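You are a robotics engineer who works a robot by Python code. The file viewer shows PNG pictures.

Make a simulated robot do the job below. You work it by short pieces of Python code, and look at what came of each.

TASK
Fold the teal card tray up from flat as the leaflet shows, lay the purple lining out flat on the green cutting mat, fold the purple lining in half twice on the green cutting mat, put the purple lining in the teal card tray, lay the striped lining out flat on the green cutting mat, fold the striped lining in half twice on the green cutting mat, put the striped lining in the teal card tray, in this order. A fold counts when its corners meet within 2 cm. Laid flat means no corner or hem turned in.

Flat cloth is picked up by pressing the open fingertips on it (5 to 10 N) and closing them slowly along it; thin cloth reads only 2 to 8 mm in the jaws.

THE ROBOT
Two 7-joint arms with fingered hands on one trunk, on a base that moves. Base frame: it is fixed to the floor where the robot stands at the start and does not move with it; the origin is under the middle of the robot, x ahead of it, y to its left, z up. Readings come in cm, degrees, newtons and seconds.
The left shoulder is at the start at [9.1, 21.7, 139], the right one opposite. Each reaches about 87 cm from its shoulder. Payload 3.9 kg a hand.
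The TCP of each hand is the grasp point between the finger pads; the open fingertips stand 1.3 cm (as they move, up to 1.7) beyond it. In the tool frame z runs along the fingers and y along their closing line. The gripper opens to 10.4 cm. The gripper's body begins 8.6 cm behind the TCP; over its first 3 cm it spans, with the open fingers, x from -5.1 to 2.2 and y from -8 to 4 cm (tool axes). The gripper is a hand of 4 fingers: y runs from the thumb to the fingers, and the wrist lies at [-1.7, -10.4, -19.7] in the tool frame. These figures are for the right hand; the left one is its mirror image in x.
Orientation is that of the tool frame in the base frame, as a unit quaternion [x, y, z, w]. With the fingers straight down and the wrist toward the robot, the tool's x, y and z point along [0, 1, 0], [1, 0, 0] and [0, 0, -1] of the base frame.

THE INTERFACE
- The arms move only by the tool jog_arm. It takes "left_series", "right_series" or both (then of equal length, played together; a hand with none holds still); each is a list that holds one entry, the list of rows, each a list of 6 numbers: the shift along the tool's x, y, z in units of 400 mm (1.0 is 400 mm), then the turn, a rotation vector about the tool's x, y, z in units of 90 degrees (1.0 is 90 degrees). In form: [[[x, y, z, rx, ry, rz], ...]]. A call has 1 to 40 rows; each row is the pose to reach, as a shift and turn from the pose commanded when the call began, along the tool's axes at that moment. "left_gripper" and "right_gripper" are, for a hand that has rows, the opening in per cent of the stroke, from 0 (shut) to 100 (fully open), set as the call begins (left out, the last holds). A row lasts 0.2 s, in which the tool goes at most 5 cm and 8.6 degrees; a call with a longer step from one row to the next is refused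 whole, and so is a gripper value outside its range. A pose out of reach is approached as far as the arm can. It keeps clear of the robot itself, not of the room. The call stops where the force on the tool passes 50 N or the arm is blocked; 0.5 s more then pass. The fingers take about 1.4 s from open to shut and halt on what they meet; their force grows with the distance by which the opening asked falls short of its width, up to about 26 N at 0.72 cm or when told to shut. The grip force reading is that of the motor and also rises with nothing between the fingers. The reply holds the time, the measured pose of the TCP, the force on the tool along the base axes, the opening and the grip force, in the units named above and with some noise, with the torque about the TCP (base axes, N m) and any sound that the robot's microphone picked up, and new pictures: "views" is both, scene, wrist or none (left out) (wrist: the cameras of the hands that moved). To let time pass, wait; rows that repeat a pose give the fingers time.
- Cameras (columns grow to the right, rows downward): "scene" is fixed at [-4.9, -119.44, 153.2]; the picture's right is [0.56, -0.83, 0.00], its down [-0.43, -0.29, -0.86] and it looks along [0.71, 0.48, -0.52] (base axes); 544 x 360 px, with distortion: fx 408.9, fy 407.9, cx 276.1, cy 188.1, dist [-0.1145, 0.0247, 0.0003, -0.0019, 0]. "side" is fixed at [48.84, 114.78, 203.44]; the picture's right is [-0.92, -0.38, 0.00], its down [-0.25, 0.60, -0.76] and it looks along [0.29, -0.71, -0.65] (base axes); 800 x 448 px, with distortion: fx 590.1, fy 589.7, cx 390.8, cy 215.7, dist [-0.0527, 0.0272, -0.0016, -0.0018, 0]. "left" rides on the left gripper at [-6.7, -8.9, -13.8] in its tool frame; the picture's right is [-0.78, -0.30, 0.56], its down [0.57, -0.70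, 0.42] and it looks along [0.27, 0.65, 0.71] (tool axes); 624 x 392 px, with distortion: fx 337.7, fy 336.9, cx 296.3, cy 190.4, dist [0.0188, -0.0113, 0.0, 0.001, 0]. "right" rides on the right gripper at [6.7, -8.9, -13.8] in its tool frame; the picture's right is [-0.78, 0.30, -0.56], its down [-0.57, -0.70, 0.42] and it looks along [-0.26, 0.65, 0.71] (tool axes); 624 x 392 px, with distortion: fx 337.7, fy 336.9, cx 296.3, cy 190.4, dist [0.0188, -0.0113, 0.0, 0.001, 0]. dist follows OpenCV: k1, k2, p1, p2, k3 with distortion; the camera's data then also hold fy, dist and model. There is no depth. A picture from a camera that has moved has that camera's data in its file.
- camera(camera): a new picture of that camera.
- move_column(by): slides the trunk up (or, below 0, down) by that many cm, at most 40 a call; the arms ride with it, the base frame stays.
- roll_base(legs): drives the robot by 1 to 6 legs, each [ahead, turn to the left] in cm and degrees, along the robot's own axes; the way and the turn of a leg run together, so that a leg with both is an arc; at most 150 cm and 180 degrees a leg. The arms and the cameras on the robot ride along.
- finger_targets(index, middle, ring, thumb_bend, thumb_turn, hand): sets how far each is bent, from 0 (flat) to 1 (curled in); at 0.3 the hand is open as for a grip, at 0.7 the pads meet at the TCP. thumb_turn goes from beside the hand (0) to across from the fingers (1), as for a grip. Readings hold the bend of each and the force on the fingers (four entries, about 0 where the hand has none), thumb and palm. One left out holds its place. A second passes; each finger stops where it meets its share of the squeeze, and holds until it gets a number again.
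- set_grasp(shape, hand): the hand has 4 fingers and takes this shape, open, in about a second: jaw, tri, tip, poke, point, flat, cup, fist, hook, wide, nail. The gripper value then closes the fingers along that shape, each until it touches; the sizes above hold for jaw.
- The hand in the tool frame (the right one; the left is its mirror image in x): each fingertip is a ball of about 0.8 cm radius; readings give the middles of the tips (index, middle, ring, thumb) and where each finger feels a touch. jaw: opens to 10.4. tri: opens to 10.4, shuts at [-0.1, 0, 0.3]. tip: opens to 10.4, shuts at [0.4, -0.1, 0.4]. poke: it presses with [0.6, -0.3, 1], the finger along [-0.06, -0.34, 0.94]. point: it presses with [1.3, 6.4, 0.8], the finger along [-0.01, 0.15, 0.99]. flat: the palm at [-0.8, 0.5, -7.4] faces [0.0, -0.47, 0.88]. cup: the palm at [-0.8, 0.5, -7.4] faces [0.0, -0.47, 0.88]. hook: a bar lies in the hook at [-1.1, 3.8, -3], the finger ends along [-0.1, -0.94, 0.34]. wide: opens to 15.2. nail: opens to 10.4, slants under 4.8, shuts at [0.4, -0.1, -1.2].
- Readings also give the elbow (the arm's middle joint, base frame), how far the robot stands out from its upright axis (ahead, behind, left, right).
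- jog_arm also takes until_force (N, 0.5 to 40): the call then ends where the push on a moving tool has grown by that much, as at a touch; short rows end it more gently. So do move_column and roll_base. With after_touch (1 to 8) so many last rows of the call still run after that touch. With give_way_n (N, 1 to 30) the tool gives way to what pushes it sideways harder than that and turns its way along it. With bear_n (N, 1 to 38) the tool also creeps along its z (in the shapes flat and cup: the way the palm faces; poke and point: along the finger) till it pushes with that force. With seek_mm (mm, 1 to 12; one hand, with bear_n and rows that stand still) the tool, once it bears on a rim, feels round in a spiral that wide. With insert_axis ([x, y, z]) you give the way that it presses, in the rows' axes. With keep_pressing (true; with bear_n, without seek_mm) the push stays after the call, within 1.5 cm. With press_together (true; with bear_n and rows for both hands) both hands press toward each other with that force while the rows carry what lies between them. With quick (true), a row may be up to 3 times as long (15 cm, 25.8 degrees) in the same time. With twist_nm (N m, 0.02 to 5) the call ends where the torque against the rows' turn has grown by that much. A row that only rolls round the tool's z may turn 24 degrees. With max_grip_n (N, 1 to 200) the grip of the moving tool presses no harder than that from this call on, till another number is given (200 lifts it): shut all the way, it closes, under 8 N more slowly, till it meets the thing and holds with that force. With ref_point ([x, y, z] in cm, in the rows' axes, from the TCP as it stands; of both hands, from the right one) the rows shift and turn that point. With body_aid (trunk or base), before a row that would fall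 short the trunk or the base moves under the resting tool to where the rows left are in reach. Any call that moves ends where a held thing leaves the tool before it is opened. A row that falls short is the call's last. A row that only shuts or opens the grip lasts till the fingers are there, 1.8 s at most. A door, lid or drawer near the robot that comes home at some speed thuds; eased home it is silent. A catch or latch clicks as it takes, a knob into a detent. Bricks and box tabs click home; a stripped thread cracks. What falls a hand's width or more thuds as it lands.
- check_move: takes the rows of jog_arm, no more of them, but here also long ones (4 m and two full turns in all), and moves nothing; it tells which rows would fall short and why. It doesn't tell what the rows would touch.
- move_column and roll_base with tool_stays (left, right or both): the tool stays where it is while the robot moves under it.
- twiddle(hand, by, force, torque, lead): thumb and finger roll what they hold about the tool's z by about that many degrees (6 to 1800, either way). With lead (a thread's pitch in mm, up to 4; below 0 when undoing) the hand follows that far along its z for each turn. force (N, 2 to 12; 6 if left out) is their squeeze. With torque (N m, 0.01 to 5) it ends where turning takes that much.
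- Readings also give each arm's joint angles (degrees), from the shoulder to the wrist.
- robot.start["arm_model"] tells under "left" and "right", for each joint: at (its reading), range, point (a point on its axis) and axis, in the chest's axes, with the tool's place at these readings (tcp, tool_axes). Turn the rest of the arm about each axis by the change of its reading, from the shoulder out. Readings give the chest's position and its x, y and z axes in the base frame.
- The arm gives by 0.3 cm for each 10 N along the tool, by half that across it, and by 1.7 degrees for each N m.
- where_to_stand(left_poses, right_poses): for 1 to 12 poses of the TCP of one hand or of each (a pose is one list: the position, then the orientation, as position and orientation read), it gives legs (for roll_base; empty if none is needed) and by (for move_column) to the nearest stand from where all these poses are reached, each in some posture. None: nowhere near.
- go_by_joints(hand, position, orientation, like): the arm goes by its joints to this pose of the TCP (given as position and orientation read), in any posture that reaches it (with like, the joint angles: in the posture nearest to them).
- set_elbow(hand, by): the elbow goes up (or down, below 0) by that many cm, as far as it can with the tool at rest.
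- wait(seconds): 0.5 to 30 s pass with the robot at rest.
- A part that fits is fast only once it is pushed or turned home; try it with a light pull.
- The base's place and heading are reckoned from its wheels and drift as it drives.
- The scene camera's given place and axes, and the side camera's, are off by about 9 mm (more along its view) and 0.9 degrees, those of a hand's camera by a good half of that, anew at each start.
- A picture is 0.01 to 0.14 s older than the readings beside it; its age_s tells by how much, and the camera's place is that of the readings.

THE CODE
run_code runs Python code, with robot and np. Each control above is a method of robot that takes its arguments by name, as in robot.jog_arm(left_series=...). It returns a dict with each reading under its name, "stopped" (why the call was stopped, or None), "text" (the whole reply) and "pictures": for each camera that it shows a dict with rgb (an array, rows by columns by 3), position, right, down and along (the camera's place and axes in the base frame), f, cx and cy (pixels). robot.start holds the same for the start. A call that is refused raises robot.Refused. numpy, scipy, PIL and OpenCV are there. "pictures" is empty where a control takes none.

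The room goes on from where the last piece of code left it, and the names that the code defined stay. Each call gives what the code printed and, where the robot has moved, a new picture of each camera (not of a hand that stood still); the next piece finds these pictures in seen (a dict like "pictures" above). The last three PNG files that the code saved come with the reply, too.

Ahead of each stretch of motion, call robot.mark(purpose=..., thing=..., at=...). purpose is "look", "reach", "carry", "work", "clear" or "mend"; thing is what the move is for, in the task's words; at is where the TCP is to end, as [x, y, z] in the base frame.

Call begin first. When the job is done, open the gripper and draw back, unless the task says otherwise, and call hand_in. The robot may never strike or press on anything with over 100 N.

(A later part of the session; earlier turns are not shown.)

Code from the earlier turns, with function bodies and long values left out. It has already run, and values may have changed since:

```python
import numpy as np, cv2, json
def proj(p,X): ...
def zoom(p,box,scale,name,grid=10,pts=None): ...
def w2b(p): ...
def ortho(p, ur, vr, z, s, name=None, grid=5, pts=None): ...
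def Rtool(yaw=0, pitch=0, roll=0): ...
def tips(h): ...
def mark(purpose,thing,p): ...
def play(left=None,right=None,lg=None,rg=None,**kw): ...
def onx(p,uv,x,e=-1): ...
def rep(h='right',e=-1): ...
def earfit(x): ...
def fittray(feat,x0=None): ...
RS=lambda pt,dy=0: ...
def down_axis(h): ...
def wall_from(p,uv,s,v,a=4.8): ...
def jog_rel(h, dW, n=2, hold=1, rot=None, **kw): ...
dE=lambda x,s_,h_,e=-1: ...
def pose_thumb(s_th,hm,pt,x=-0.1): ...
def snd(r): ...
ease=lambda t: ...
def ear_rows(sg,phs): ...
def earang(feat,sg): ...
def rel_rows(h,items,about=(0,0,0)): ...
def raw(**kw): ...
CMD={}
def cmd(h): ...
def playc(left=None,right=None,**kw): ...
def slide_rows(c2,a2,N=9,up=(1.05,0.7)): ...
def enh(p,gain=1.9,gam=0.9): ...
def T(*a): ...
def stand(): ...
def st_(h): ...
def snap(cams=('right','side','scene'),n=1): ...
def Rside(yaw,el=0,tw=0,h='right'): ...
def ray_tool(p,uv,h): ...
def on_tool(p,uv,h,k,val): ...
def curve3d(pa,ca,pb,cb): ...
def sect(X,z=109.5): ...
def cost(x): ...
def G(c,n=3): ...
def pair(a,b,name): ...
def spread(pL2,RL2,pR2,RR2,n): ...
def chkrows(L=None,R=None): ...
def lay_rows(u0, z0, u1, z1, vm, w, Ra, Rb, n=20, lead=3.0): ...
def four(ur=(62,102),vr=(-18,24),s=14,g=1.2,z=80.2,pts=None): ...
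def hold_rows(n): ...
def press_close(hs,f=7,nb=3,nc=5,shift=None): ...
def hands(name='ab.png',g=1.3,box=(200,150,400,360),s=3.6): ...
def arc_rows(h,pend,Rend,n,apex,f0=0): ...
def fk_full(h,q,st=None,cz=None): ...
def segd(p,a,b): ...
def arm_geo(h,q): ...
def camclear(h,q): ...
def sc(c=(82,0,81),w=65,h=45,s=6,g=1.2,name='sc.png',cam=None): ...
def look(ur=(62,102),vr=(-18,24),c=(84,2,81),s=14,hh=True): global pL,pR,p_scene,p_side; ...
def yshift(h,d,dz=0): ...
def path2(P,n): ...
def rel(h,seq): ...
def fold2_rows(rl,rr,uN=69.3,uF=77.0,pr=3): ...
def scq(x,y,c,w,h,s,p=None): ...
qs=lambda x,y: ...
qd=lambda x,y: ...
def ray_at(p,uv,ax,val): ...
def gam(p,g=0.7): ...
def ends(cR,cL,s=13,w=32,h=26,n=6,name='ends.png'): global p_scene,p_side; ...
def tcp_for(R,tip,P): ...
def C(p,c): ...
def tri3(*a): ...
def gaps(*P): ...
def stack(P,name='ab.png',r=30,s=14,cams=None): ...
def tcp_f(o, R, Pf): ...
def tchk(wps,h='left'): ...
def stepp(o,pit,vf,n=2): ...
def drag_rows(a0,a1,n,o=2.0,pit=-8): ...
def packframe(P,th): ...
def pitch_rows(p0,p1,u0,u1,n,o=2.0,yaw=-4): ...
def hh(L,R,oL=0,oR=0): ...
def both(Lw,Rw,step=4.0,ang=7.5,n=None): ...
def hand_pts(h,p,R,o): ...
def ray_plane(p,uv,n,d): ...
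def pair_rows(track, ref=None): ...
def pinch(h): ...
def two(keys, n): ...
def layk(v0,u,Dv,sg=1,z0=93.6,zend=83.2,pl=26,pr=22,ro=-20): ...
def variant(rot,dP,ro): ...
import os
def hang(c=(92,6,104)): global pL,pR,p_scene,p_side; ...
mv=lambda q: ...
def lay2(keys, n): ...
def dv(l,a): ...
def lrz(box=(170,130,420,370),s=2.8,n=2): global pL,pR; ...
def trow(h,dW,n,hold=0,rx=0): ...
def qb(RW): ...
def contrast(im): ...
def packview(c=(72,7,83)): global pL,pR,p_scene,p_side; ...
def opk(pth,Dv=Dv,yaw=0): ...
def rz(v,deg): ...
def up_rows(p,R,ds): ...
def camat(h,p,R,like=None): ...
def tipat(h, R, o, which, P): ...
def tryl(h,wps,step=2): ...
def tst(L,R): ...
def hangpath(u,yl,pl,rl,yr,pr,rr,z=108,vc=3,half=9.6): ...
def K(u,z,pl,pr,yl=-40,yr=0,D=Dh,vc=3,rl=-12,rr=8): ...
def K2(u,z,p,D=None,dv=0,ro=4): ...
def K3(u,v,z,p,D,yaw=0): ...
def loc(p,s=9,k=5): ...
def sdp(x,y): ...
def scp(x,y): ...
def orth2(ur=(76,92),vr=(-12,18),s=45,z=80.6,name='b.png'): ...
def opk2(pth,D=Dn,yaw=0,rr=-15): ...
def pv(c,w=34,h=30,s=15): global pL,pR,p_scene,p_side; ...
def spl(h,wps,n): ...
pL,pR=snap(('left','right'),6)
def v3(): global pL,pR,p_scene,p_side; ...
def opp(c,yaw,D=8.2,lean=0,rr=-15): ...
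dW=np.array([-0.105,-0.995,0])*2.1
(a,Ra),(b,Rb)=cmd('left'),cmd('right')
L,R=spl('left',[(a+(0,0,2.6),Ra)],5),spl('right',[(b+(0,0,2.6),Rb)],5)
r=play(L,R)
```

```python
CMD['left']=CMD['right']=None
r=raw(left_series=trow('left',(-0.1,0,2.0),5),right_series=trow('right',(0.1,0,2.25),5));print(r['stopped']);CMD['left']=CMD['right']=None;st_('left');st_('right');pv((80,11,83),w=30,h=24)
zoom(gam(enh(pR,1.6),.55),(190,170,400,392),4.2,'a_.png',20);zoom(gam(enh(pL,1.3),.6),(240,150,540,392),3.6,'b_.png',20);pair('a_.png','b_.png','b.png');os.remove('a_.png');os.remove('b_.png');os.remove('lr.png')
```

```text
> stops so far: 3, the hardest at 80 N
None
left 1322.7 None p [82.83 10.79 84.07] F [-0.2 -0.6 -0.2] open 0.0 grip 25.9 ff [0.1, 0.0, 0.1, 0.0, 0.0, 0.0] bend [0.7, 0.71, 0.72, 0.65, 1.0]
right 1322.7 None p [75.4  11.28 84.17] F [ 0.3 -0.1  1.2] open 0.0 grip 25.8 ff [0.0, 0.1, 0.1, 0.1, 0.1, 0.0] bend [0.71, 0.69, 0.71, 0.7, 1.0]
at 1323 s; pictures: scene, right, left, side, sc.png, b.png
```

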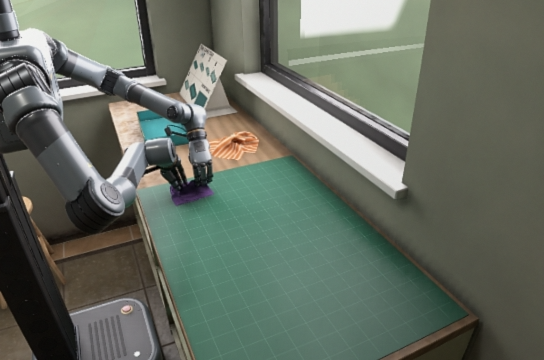

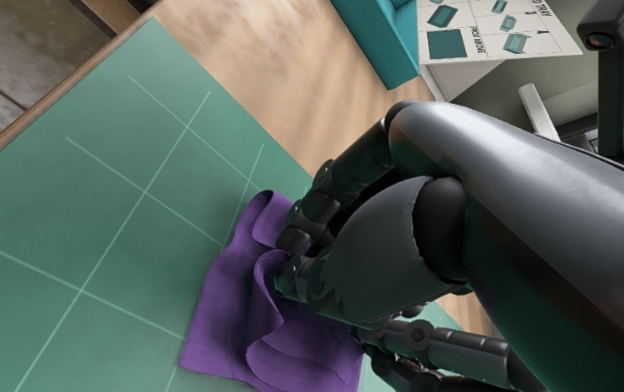

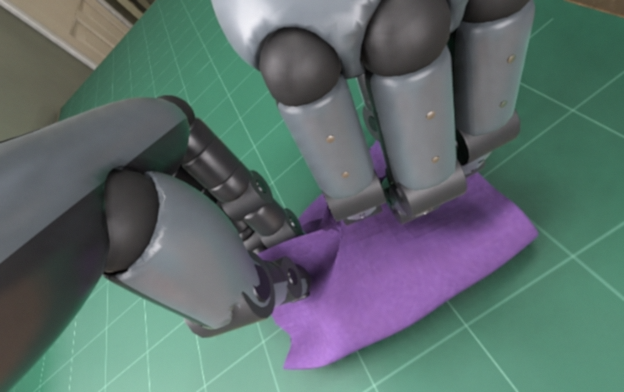

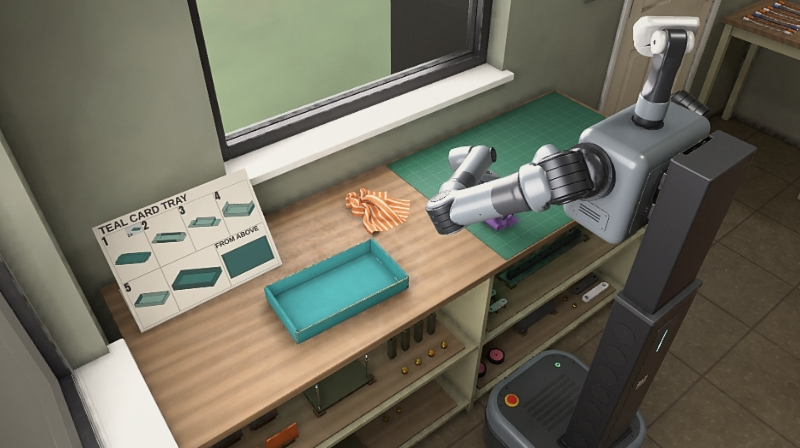

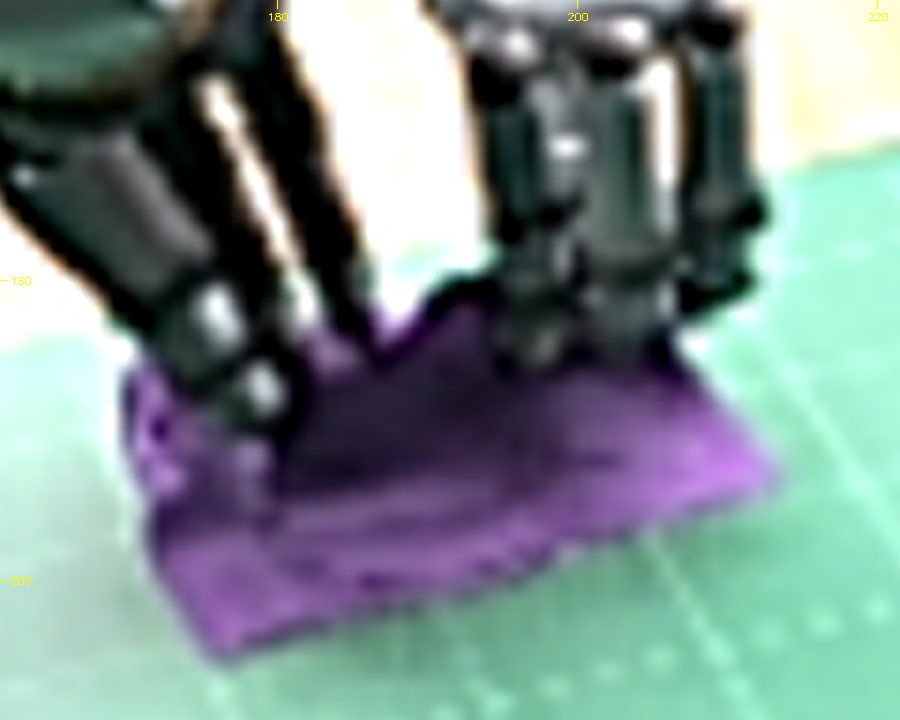

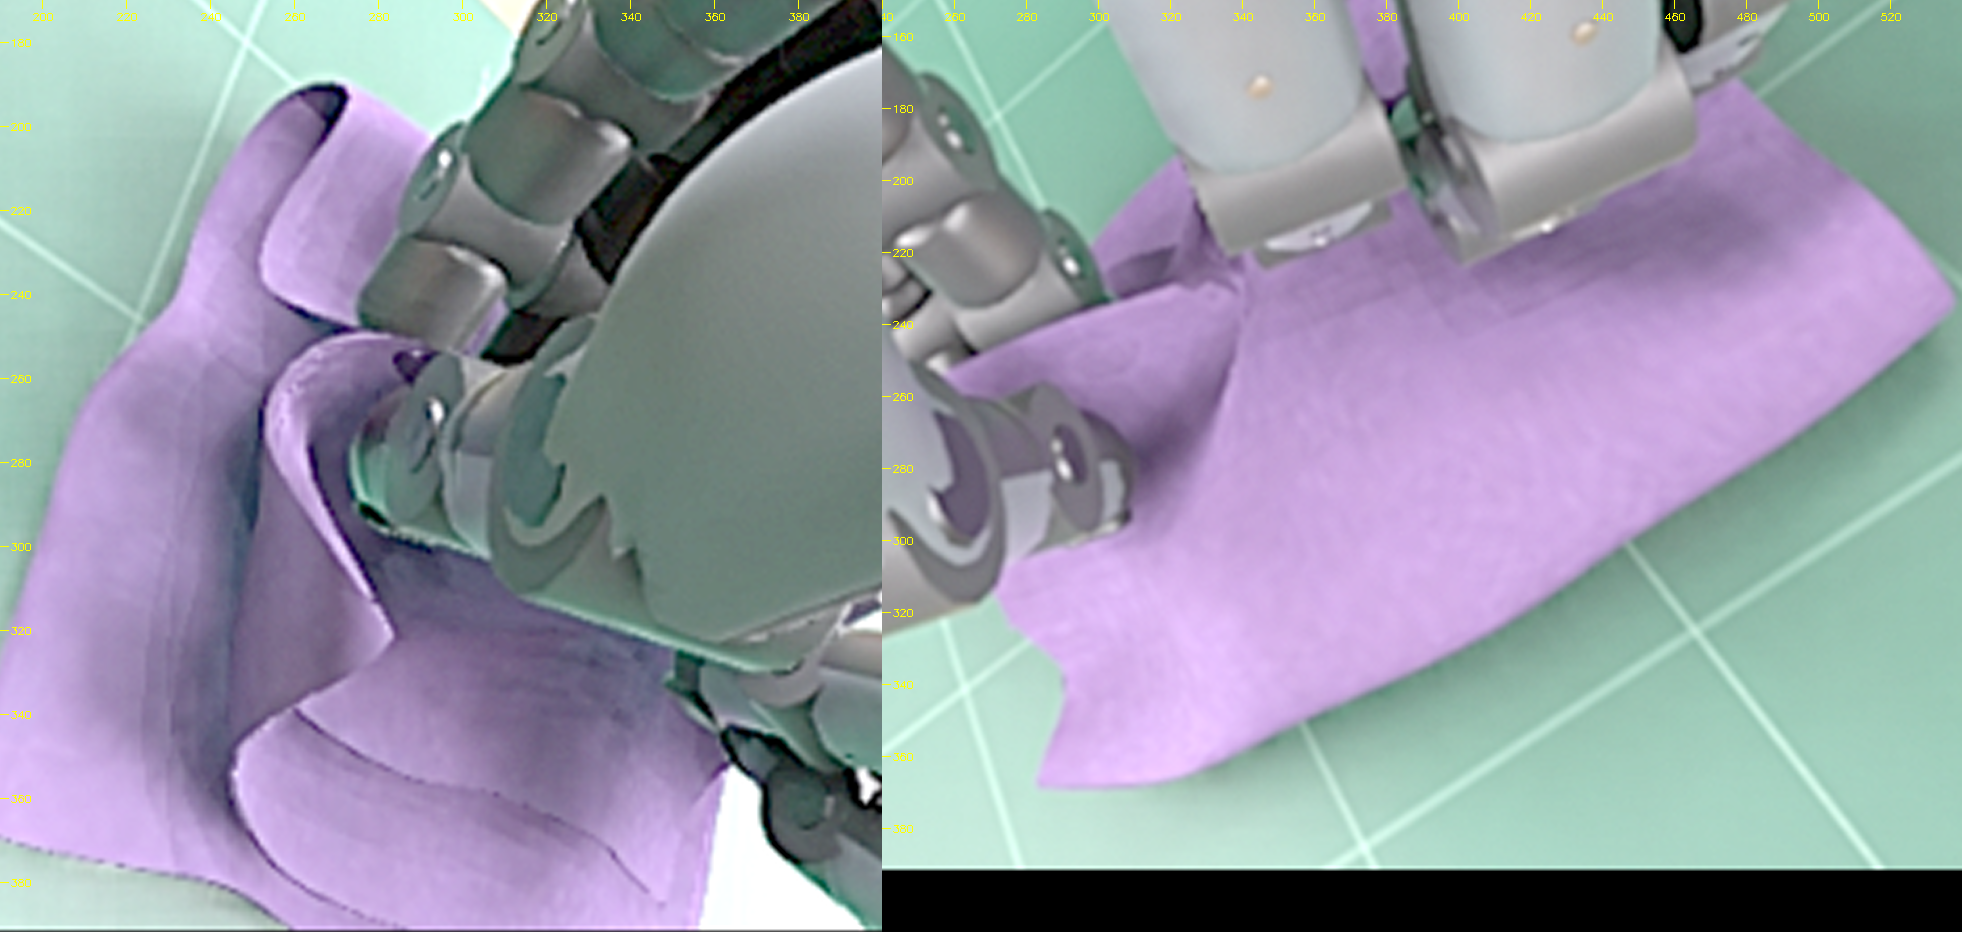

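```python
pR=G('right',8);p_scene=G('scene',16);p_side=G('side',16)
zoom(gam(enh(pR,1.6),.55),(160,280,420,392),6,'b.png',20)
sc((80,11,82),w=28,h=18,s=16,g=1.9,name='a_.png');sc((80,13,82),w=28,h=18,s=16,g=1.7,name='b_.png',cam=p_side);pair('a_.png','b_.png','a.png');os.remove('a_.png');os.remove('b_.png')
for P in [(85.3,5.5,80.2),(85.3,6.5,81.2),(72.7,6.8,80.2)]: print(np.round(proj(p_scene,w2b(P)),1),np.round(proj(pR,w2b(P)),1),np.round(proj(pL,w2b(P)),1))
```

```text
[[212.5 196.5]] [[331.5 430.1]] [[266.1 236.4]]
[[211.3 192.5]] [[346.5 412.4]] [[261.5 242.3]]
[[174.2 203.8]] [[175.3 332.7]] [[423.  124.9]]
at 1323 s; pictures: b.png, a.png
```

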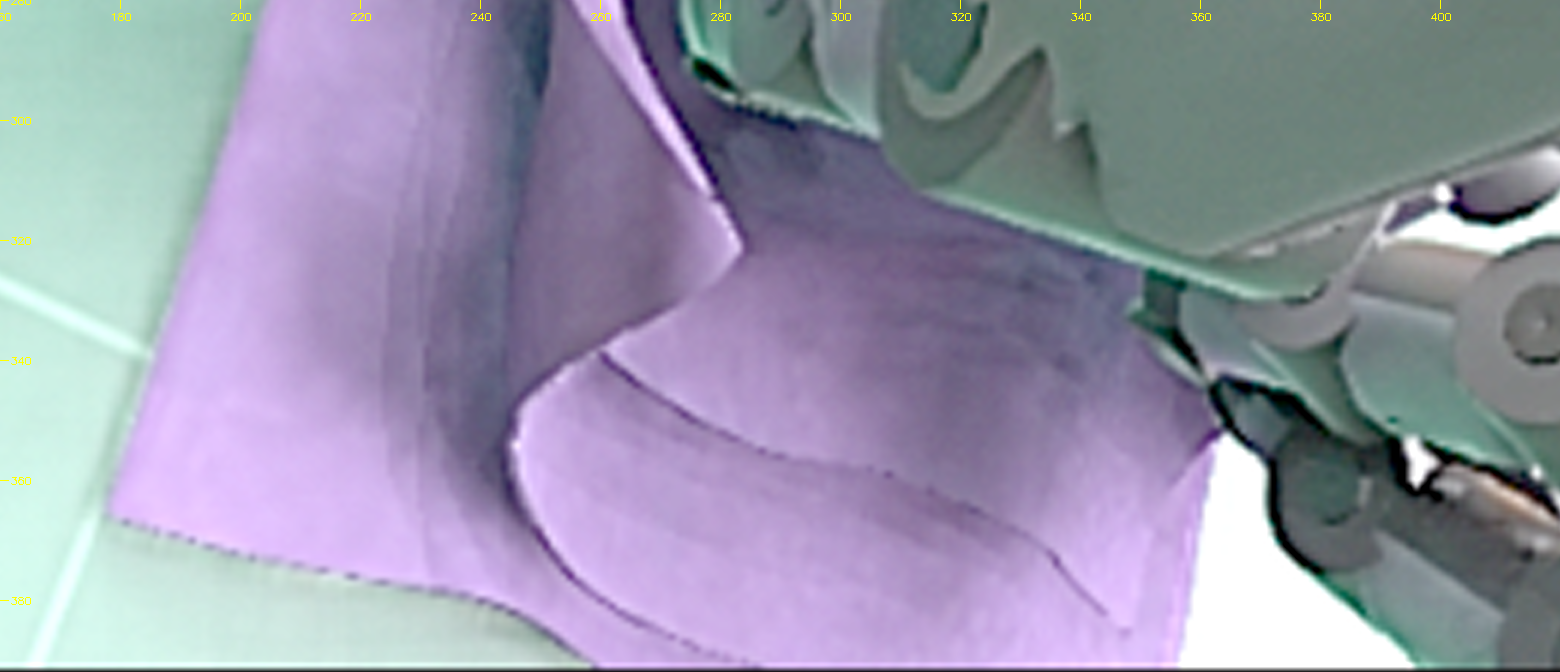

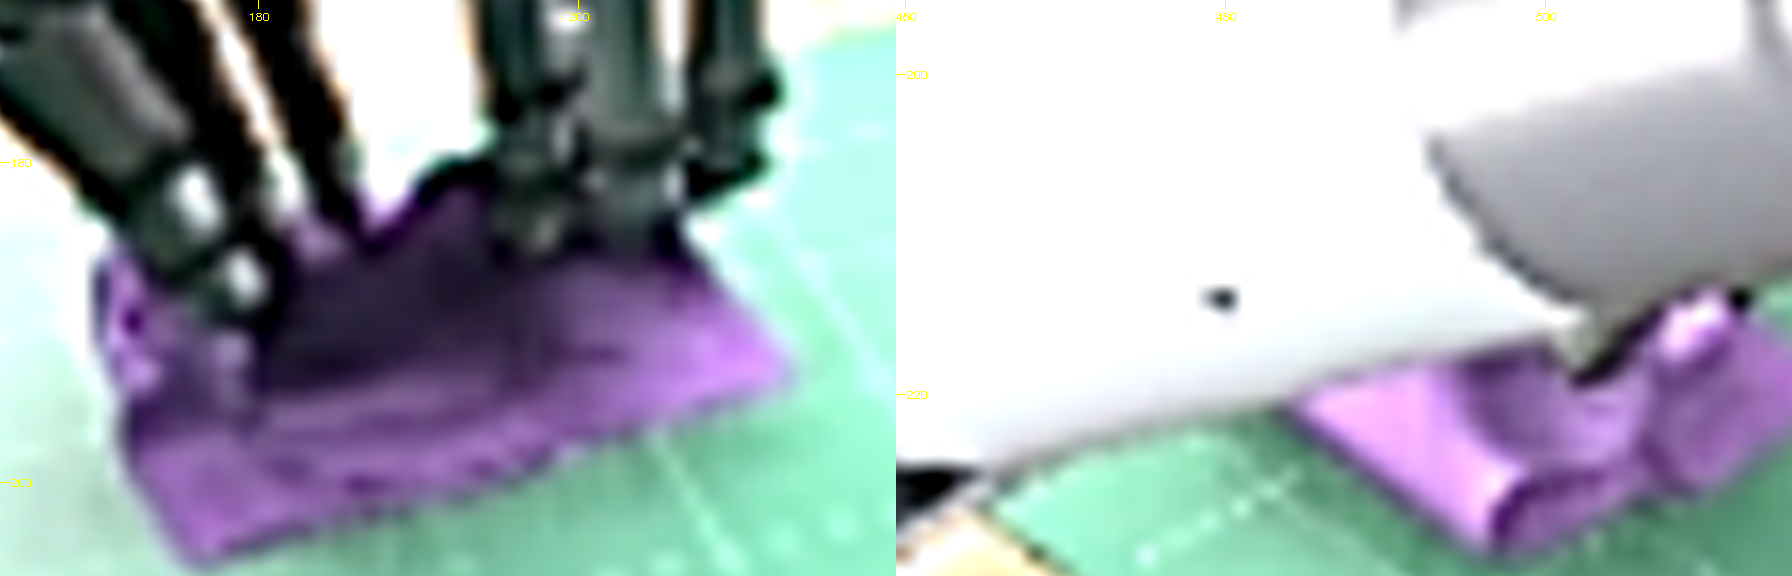

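```python
for rl in (0,-10,-18,-25,10):
  for rr in (-3,-8,-15):
    o=[]
    for op in (6.2,3,0):
        o.append(hh([(np.array((83.2,10.7,82.6)),Rtool(-96,0.5,rl))],[(np.array((75.8,11.4,81.9)),Rtool(84,1,rr))],0,op)[0])
    print(rl,rr,np.round(Rtool(-96,0.5,rl).apply((0,0,-1)),2),o)
```

```text
0 -3 [0.   0.01 1.  ] [(0.7, 7, 32), (0.7, 7, 32), (0.7, 7, 32)]
0 -8 [0.   0.01 1.  ] [(1.5, 29, 21), (1.6, 7, 32), (1.6, 7, 32)]
0 -15 [0.   0.01 1.  ] [(2.2, 29, 21), (2.2, 27, 18), (2.3, 0, 16)]
-10 -3 [ 0.17 -0.01  0.98] [(2.0, 29, 21), (2.0, 27, 19), (2.1, 27, 19)]
-10 -8 [ 0.17 -0.01  0.98] [(2.5, 29, 21), (2.4, 27, 19), (2.2, 0, 16)]
-10 -15 [ 0.17 -0.01  0.98] [(3.0, 26, 17), (2.6, 24, 16), (2.2, 0, 16)]
-18 -3 [ 0.31 -0.02  0.95] [(2.7, 27, 21), (2.5, 26, 18), (2.2, 0, 16)]
-18 -8 [ 0.31 -0.02  0.95] [(3.1, 26, 18), (2.6, 24, 16), (2.2, 0, 16)]
-18 -15 [ 0.31 -0.02  0.95] [(3.1, 25, 16), (2.6, 24, 16), (2.2, 0, 16)]
-25 -3 [ 0.42 -0.04  0.91] [(3.1, 25, 17), (2.6, 24, 16), (2.3, 0, 16)]
-25 -8 [ 0.42 -0.04  0.91] [(3.2, 24, 16), (2.5, 24, 16), (2.2, 0, 16)]
-25 -15 [ 0.42 -0.04  0.91] [(3.2, 24, 16), (2.6, 24, 16), (2.2, 0, 16)]
10 -3 [-0.17  0.03  0.98] [(-0.6, 32, 32), (-0.6, 32, 32), (-0.6, 32, 32)]
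10 -8 [-0.17  0.03  0.98] [(0.1, 32, 23), (0.1, 32, 23), (0.1, 32, 23)]
10 -15 [-0.17  0.03  0.98] [(0.9, 32, 23), (0.9, 32, 23), (0.9, 32, 23)]
at 1323 s; pictures: none, as the robot has not moved
```

```python
mark('mend','purple lining',(75.5,11.5,82.0))
L=spl('left',[(np.array((83.1,10.9,82.8)),Rtool(-96,0.5,-17))],7);R=spl('right',[(np.array((75.5,11.5,82.15)),Rtool(84,1,-3))],7)
assert chkrows(L,R);print(hh(L,R))
r=play(L,R);print(r['stopped']);st_('left');st_('right');print(tips('right'))
if not r['stopped']:
    R=spl('right',[(np.array((75.5,11.5,81.95)),Rtool(84,1,-3))],2)
    play(None,R+[R[-1]]*3,rg=52);st_('right');print(tips('right'))
pv((80,11,83),w=30,h=24)
zoom(gam(enh(pR,1.6),.55),(190,130,400,392),3.6,'a_.png',20);zoom(gam(enh(pL,1.3),.6),(240,130,540,392),3.6,'b_.png',20);pair('a_.png','b_.png','b.png');os.remove('a_.png');os.remove('b_.png');os.remove('lr.png')
```

```text
[(2.3, 0, 16), (2.2, 0, 16), (2.2, 0, 16), (2.2, 0, 16), (2.3, 0, 16), (2.3, 0, 16), (2.4, 0, 16)]
  > stops so far: 3, the hardest at 80 N
None
left 1324.5 None p [83.22 10.7  82.81] F [-1.4 -0.7 -0.4] open 0.0 grip 26.1 ff [0.0, 0.1, 0.0, 0.0, 0.0, 0.0] bend [0.7, 0.71, 0.72, 0.65, 1.0]
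right 1324.5 None p [75.52 11.55 82.1 ] F [0.6 0.7 2.8] open 0.0 grip 25.4 ff [0.0, 0.0, 0.0, 0.0, 0.1, 0.1] bend [0.71, 0.69, 0.72, 0.7, 1.0]
[[74.87520337 12.31166024 81.7454981 ]
 [76.68961383 12.04416069 81.56230783]
 [78.52280132 11.44410861 82.23629679]
 [75.52008014 10.65289821 81.82513795]]
  > stops so far: 3, the hardest at 80 N
right 1325.6 None p [75.51 11.36 82.06] F [ 0.4 -1.1  0. ] open 5.43 grip 0.1 ff [0.0, 0.1, 0.1, 0.0, 0.0, 0.0] bend [0.49, 0.49, 0.49, 0.49, 1.0]
[[74.84939251 14.95223457 81.69064452]
 [77.00906998 14.73376501 81.73496459]
 [79.19849758 14.41668101 82.16071634]
 [75.11963262  7.73337261 81.69215541]]
at 1326 s; pictures: scene, right, left, side, sc.png, b.png
```

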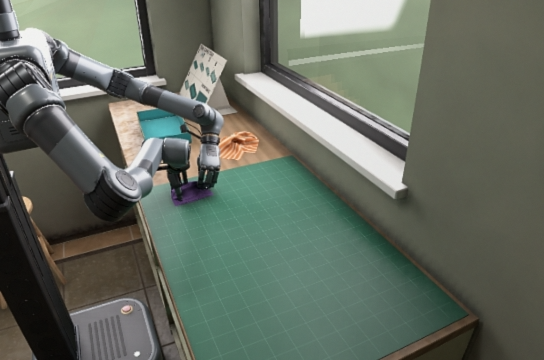

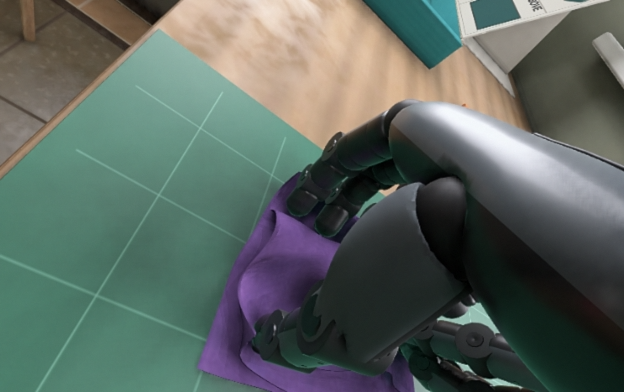

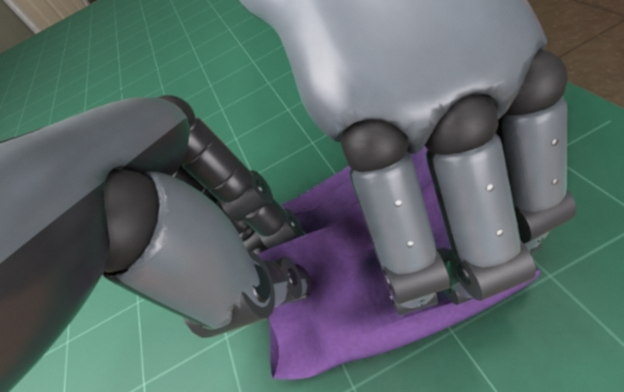

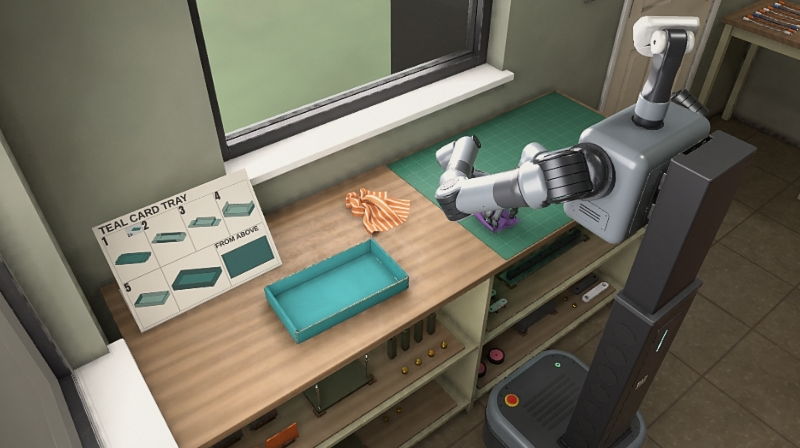

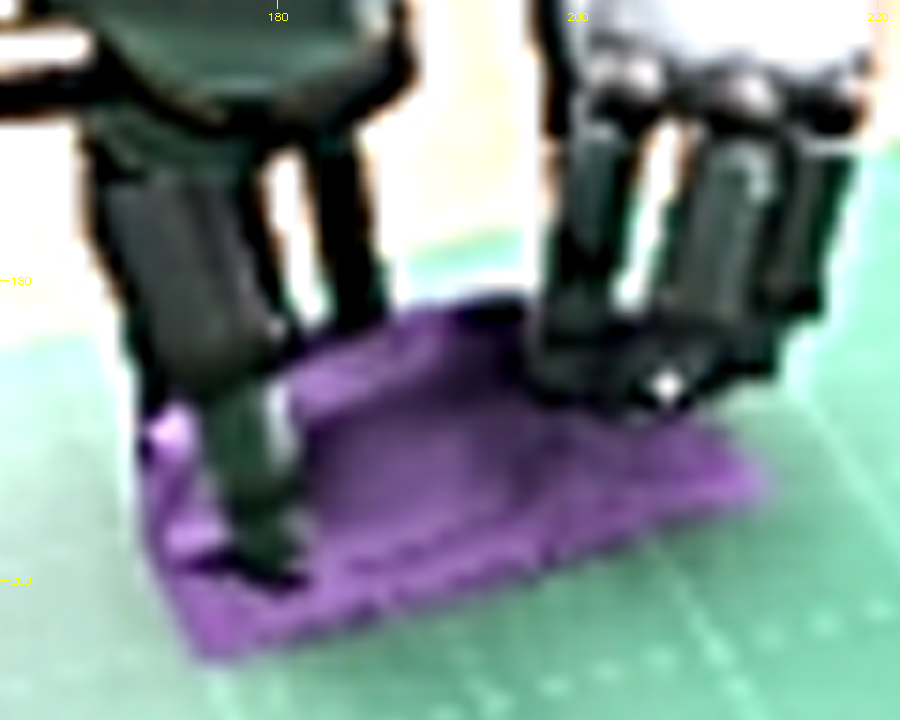

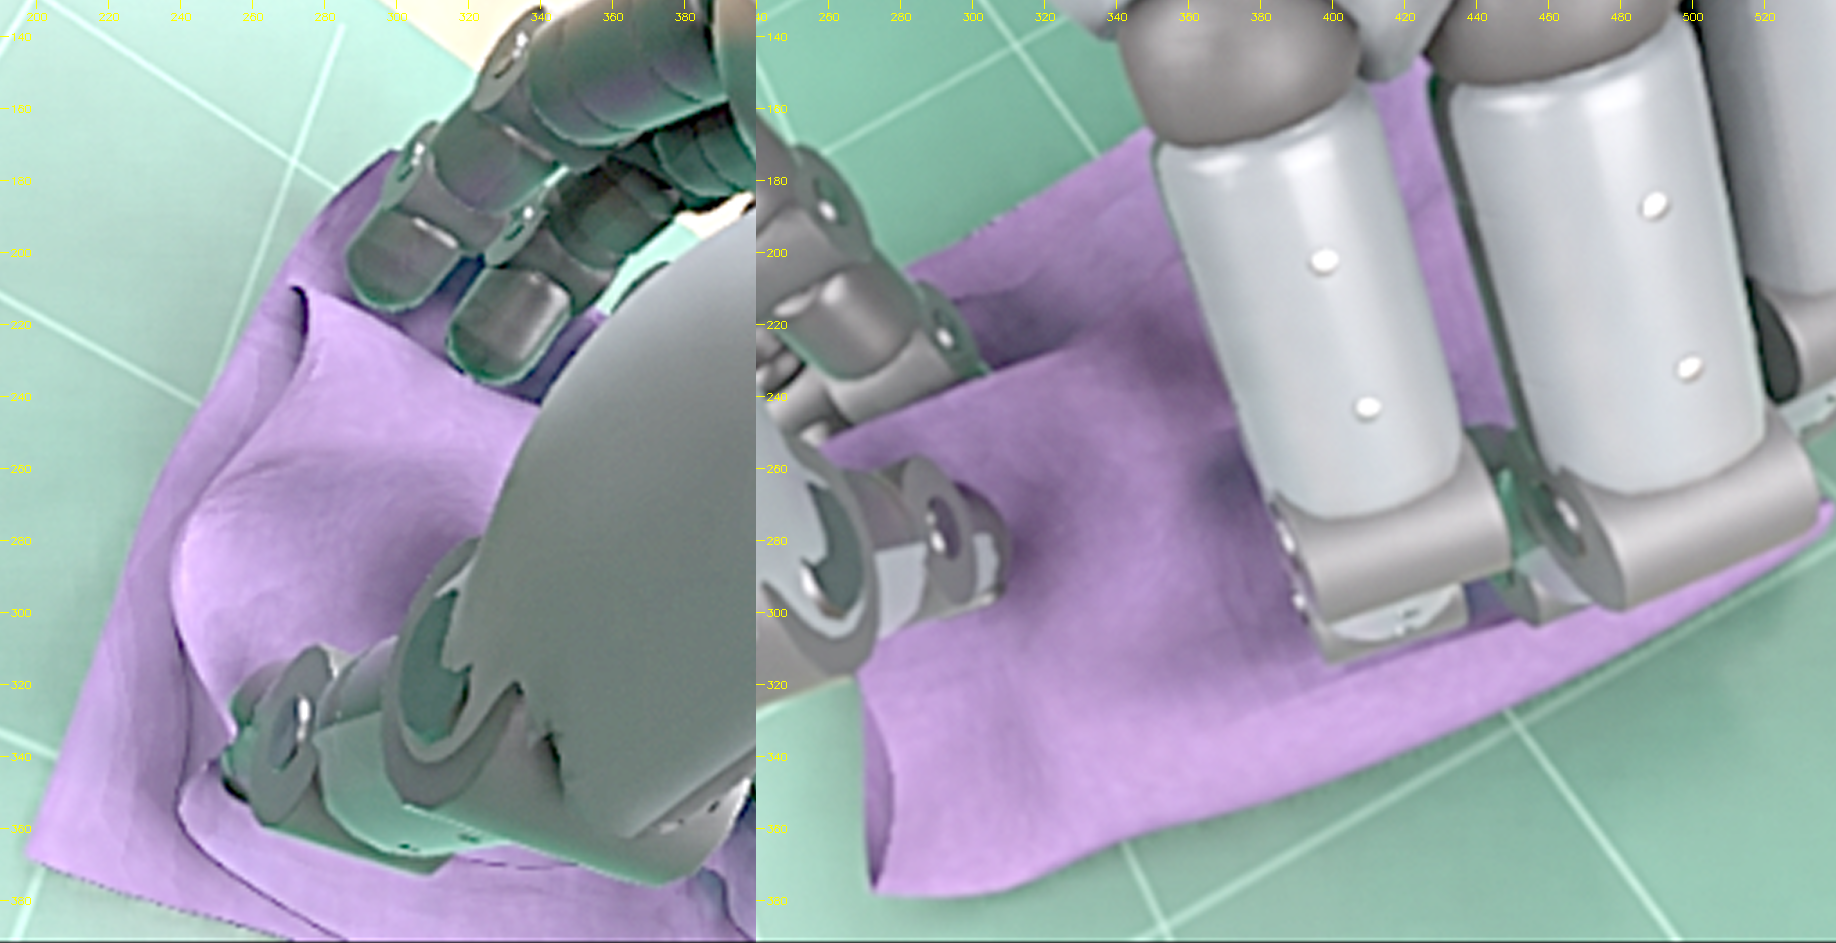

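```python
mark('mend','purple lining',(75.6,11.5,84.5))
R=spl('right',[(np.array((75.6,11.5,84.6)),Rtool(84,1.5,-3))],4)
play(None,R,rg=56);st_('right');print(tips('right'))
pv((80,11,83),w=30,h=24)
zoom(gam(enh(pR,1.6),.55),(160,130,400,392),3.6,'a_.png',20);zoom(gam(enh(pL,1.3),.6),(240,130,560,392),3.2,'b_.png',20);pair('a_.png','b_.png','b.png');os.remove('a_.png');os.remove('b_.png');os.remove('lr.png')
ortho(gam(enh(pR,1.5),.6),(68,90),(2,22),80.7,36,'o.png',2)
```

```text
> stops so far: 3, the hardest at 80 N
right 1326.9 None p [75.7  11.56 84.51] F [-0.2 -0.4  0.2] open 5.72 grip 0.1 ff [0.0, 0.0, 0.0, 0.0, 0.1, 0.0] bend [0.48, 0.48, 0.48, 0.48, 1.0]
[[75.05888495 15.32039955 84.1481298 ]
 [77.13799111 15.12922587 84.24697418]
 [79.37175338 14.92423352 84.66360863]
 [75.33124386  7.82033666 84.07146652]]
at 1327 s; pictures: scene, right, side, sc.png, b.png, o.png
```

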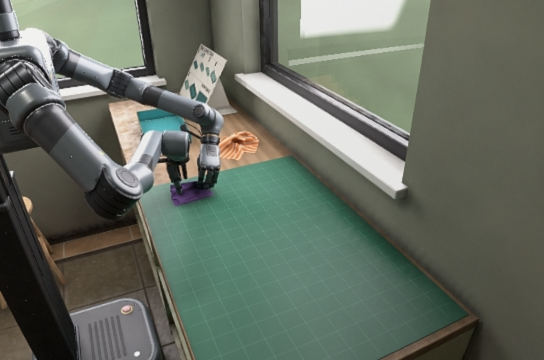

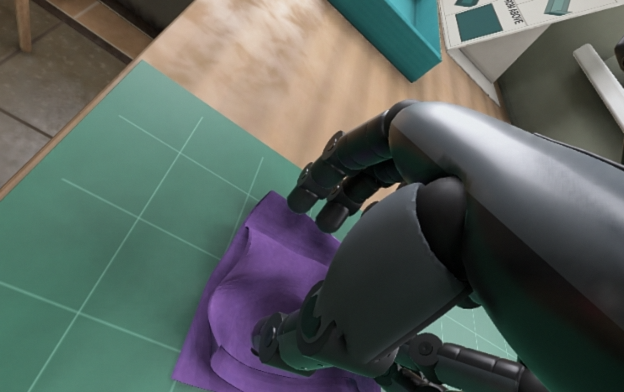

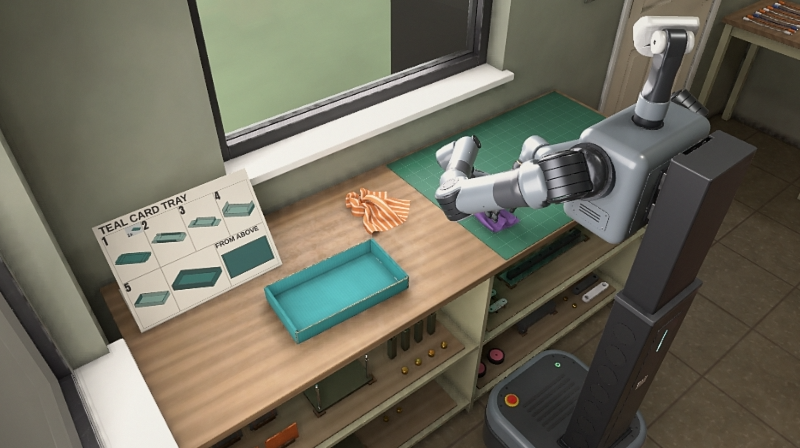

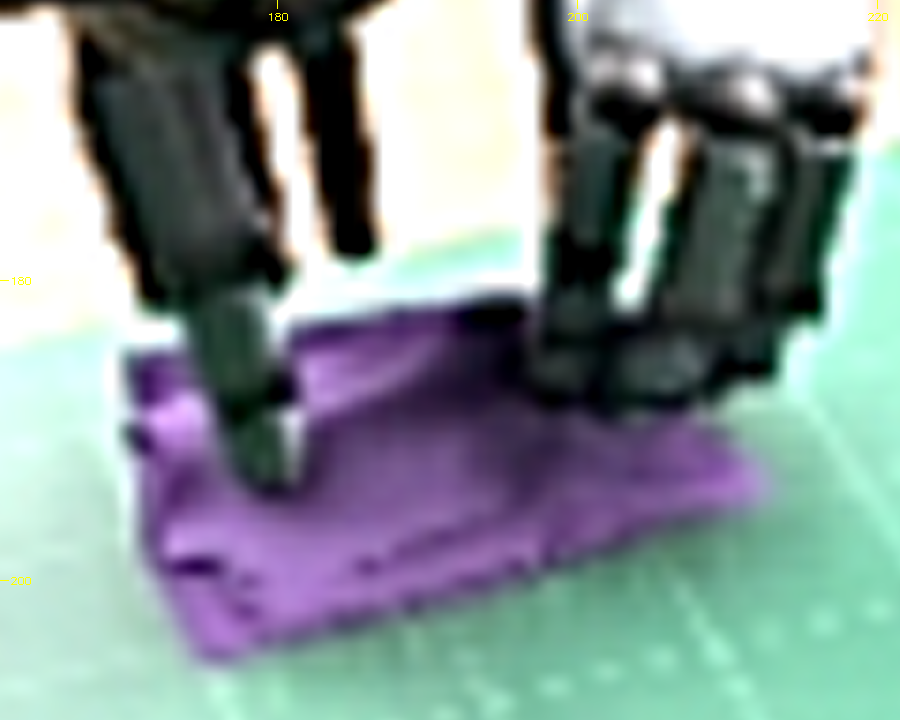

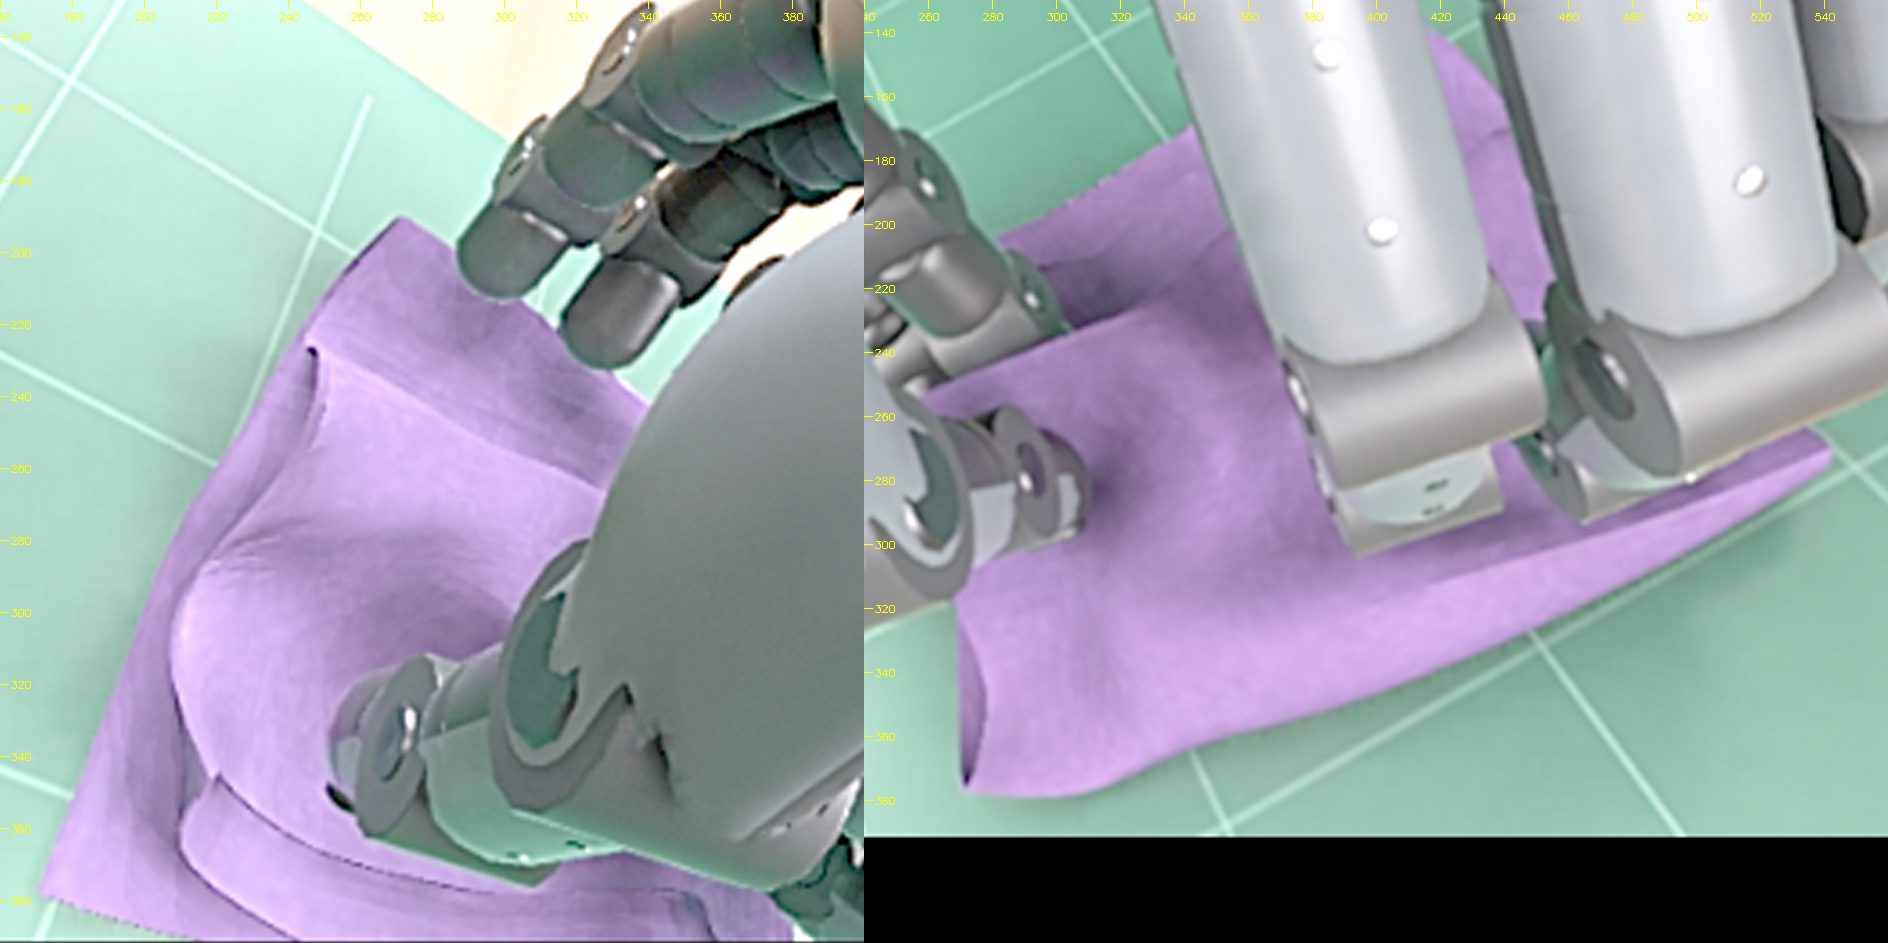

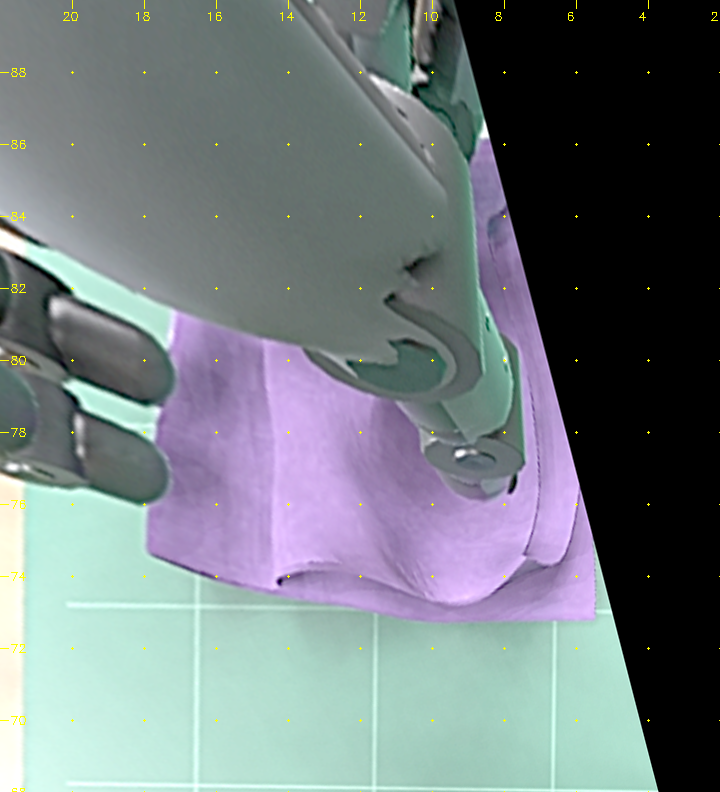

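```python
mark('mend','purple lining',(76.0,12.0,81.8))
R=spl('right',[(np.array((76.0,12.0,82.0)),Rtool(84,1.2,-2))],5)
print(hh([cmd('left')]*len(R),R,0,5.8),hh([cmd('left')],R[-1:],0,0))
play(None,R);st_('right')
r=raw(right_series=hold_rows(3),bear_n=6);st_('right');print(tips('right'))
r=raw(right_series=hold_rows(10),right_gripper=0.,bear_n=6);CMD['right']=None;print(r['stopped']);st_('left');st_('right');print(tips('right'))
pv((80,11,83),w=30,h=24)
zoom(gam(enh(pR,1.6),.55),(160,130,400,392),3.6,'a_.png',20);zoom(gam(enh(pL,1.3),.6),(240,130,560,392),3.2,'b_.png',20);pair('a_.png','b_.png','b.png');os.remove('a_.png');os.remove('b_.png');os.remove('lr.png')
```

```text
[(2.8, 27, 18), (2.8, 29, 21), (2.6, 29, 21), (2.5, 29, 21), (2.5, 29, 22)] [(2.4, 27, 21)]
  > stops so far: 3, the hardest at 80 N
right 1328.2 None p [75.97 12.21 81.93] F [-0.7  0.5  1.2] open 5.72 grip 0.1 ff [0.0, 0.0, 0.1, 0.1, 0.0, 0.0] bend [0.48, 0.48, 0.48, 0.48, 1.0]
  > stops so far: 3, the hardest at 80 N
right 1329.0 None p [76.03 12.21 81.8 ] F [ 0.1 -0.   6.7] open 5.77 grip 0.1 ff [0.0, 0.1, 0.1, 0.0, 0.0, 0.0] bend [0.48, 0.48, 0.48, 0.48, 1.0]
[[75.39531317 15.96581932 81.45258081]
 [77.47469358 15.77071201 81.53690316]
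 [79.71084071 15.5606527  81.93792826]
 [75.65378509  8.46552286 81.35386299]]
  > stops so far: 3, the hardest at 80 N
None
left 1331.5 None p [83.19 10.72 82.82] F [ 0.  -0.4  1.4] open 0.0 grip 26.3 ff [0.1, 0.1, 0.1, 0.0, 0.1, 0.0] bend [0.7, 0.71, 0.72, 0.65, 1.0]
right 1331.5 None p [76.06 12.27 81.98] F [1.2 1.6 4.3] open 0.18 grip 17.3 ff [0.0, 0.0, 0.1, 0.1, 0.1, 0.0] bend [0.71, 0.71, 0.71, 0.63, 1.0]
[[75.43332373 12.64725443 81.60979238]
 [77.10376276 12.55568395 81.62196949]
 [79.0185329  12.05736184 81.99657647]
 [75.93607284 10.33210346 81.64171941]]
at 1332 s; pictures: scene, right, side, sc.png, b.png
```

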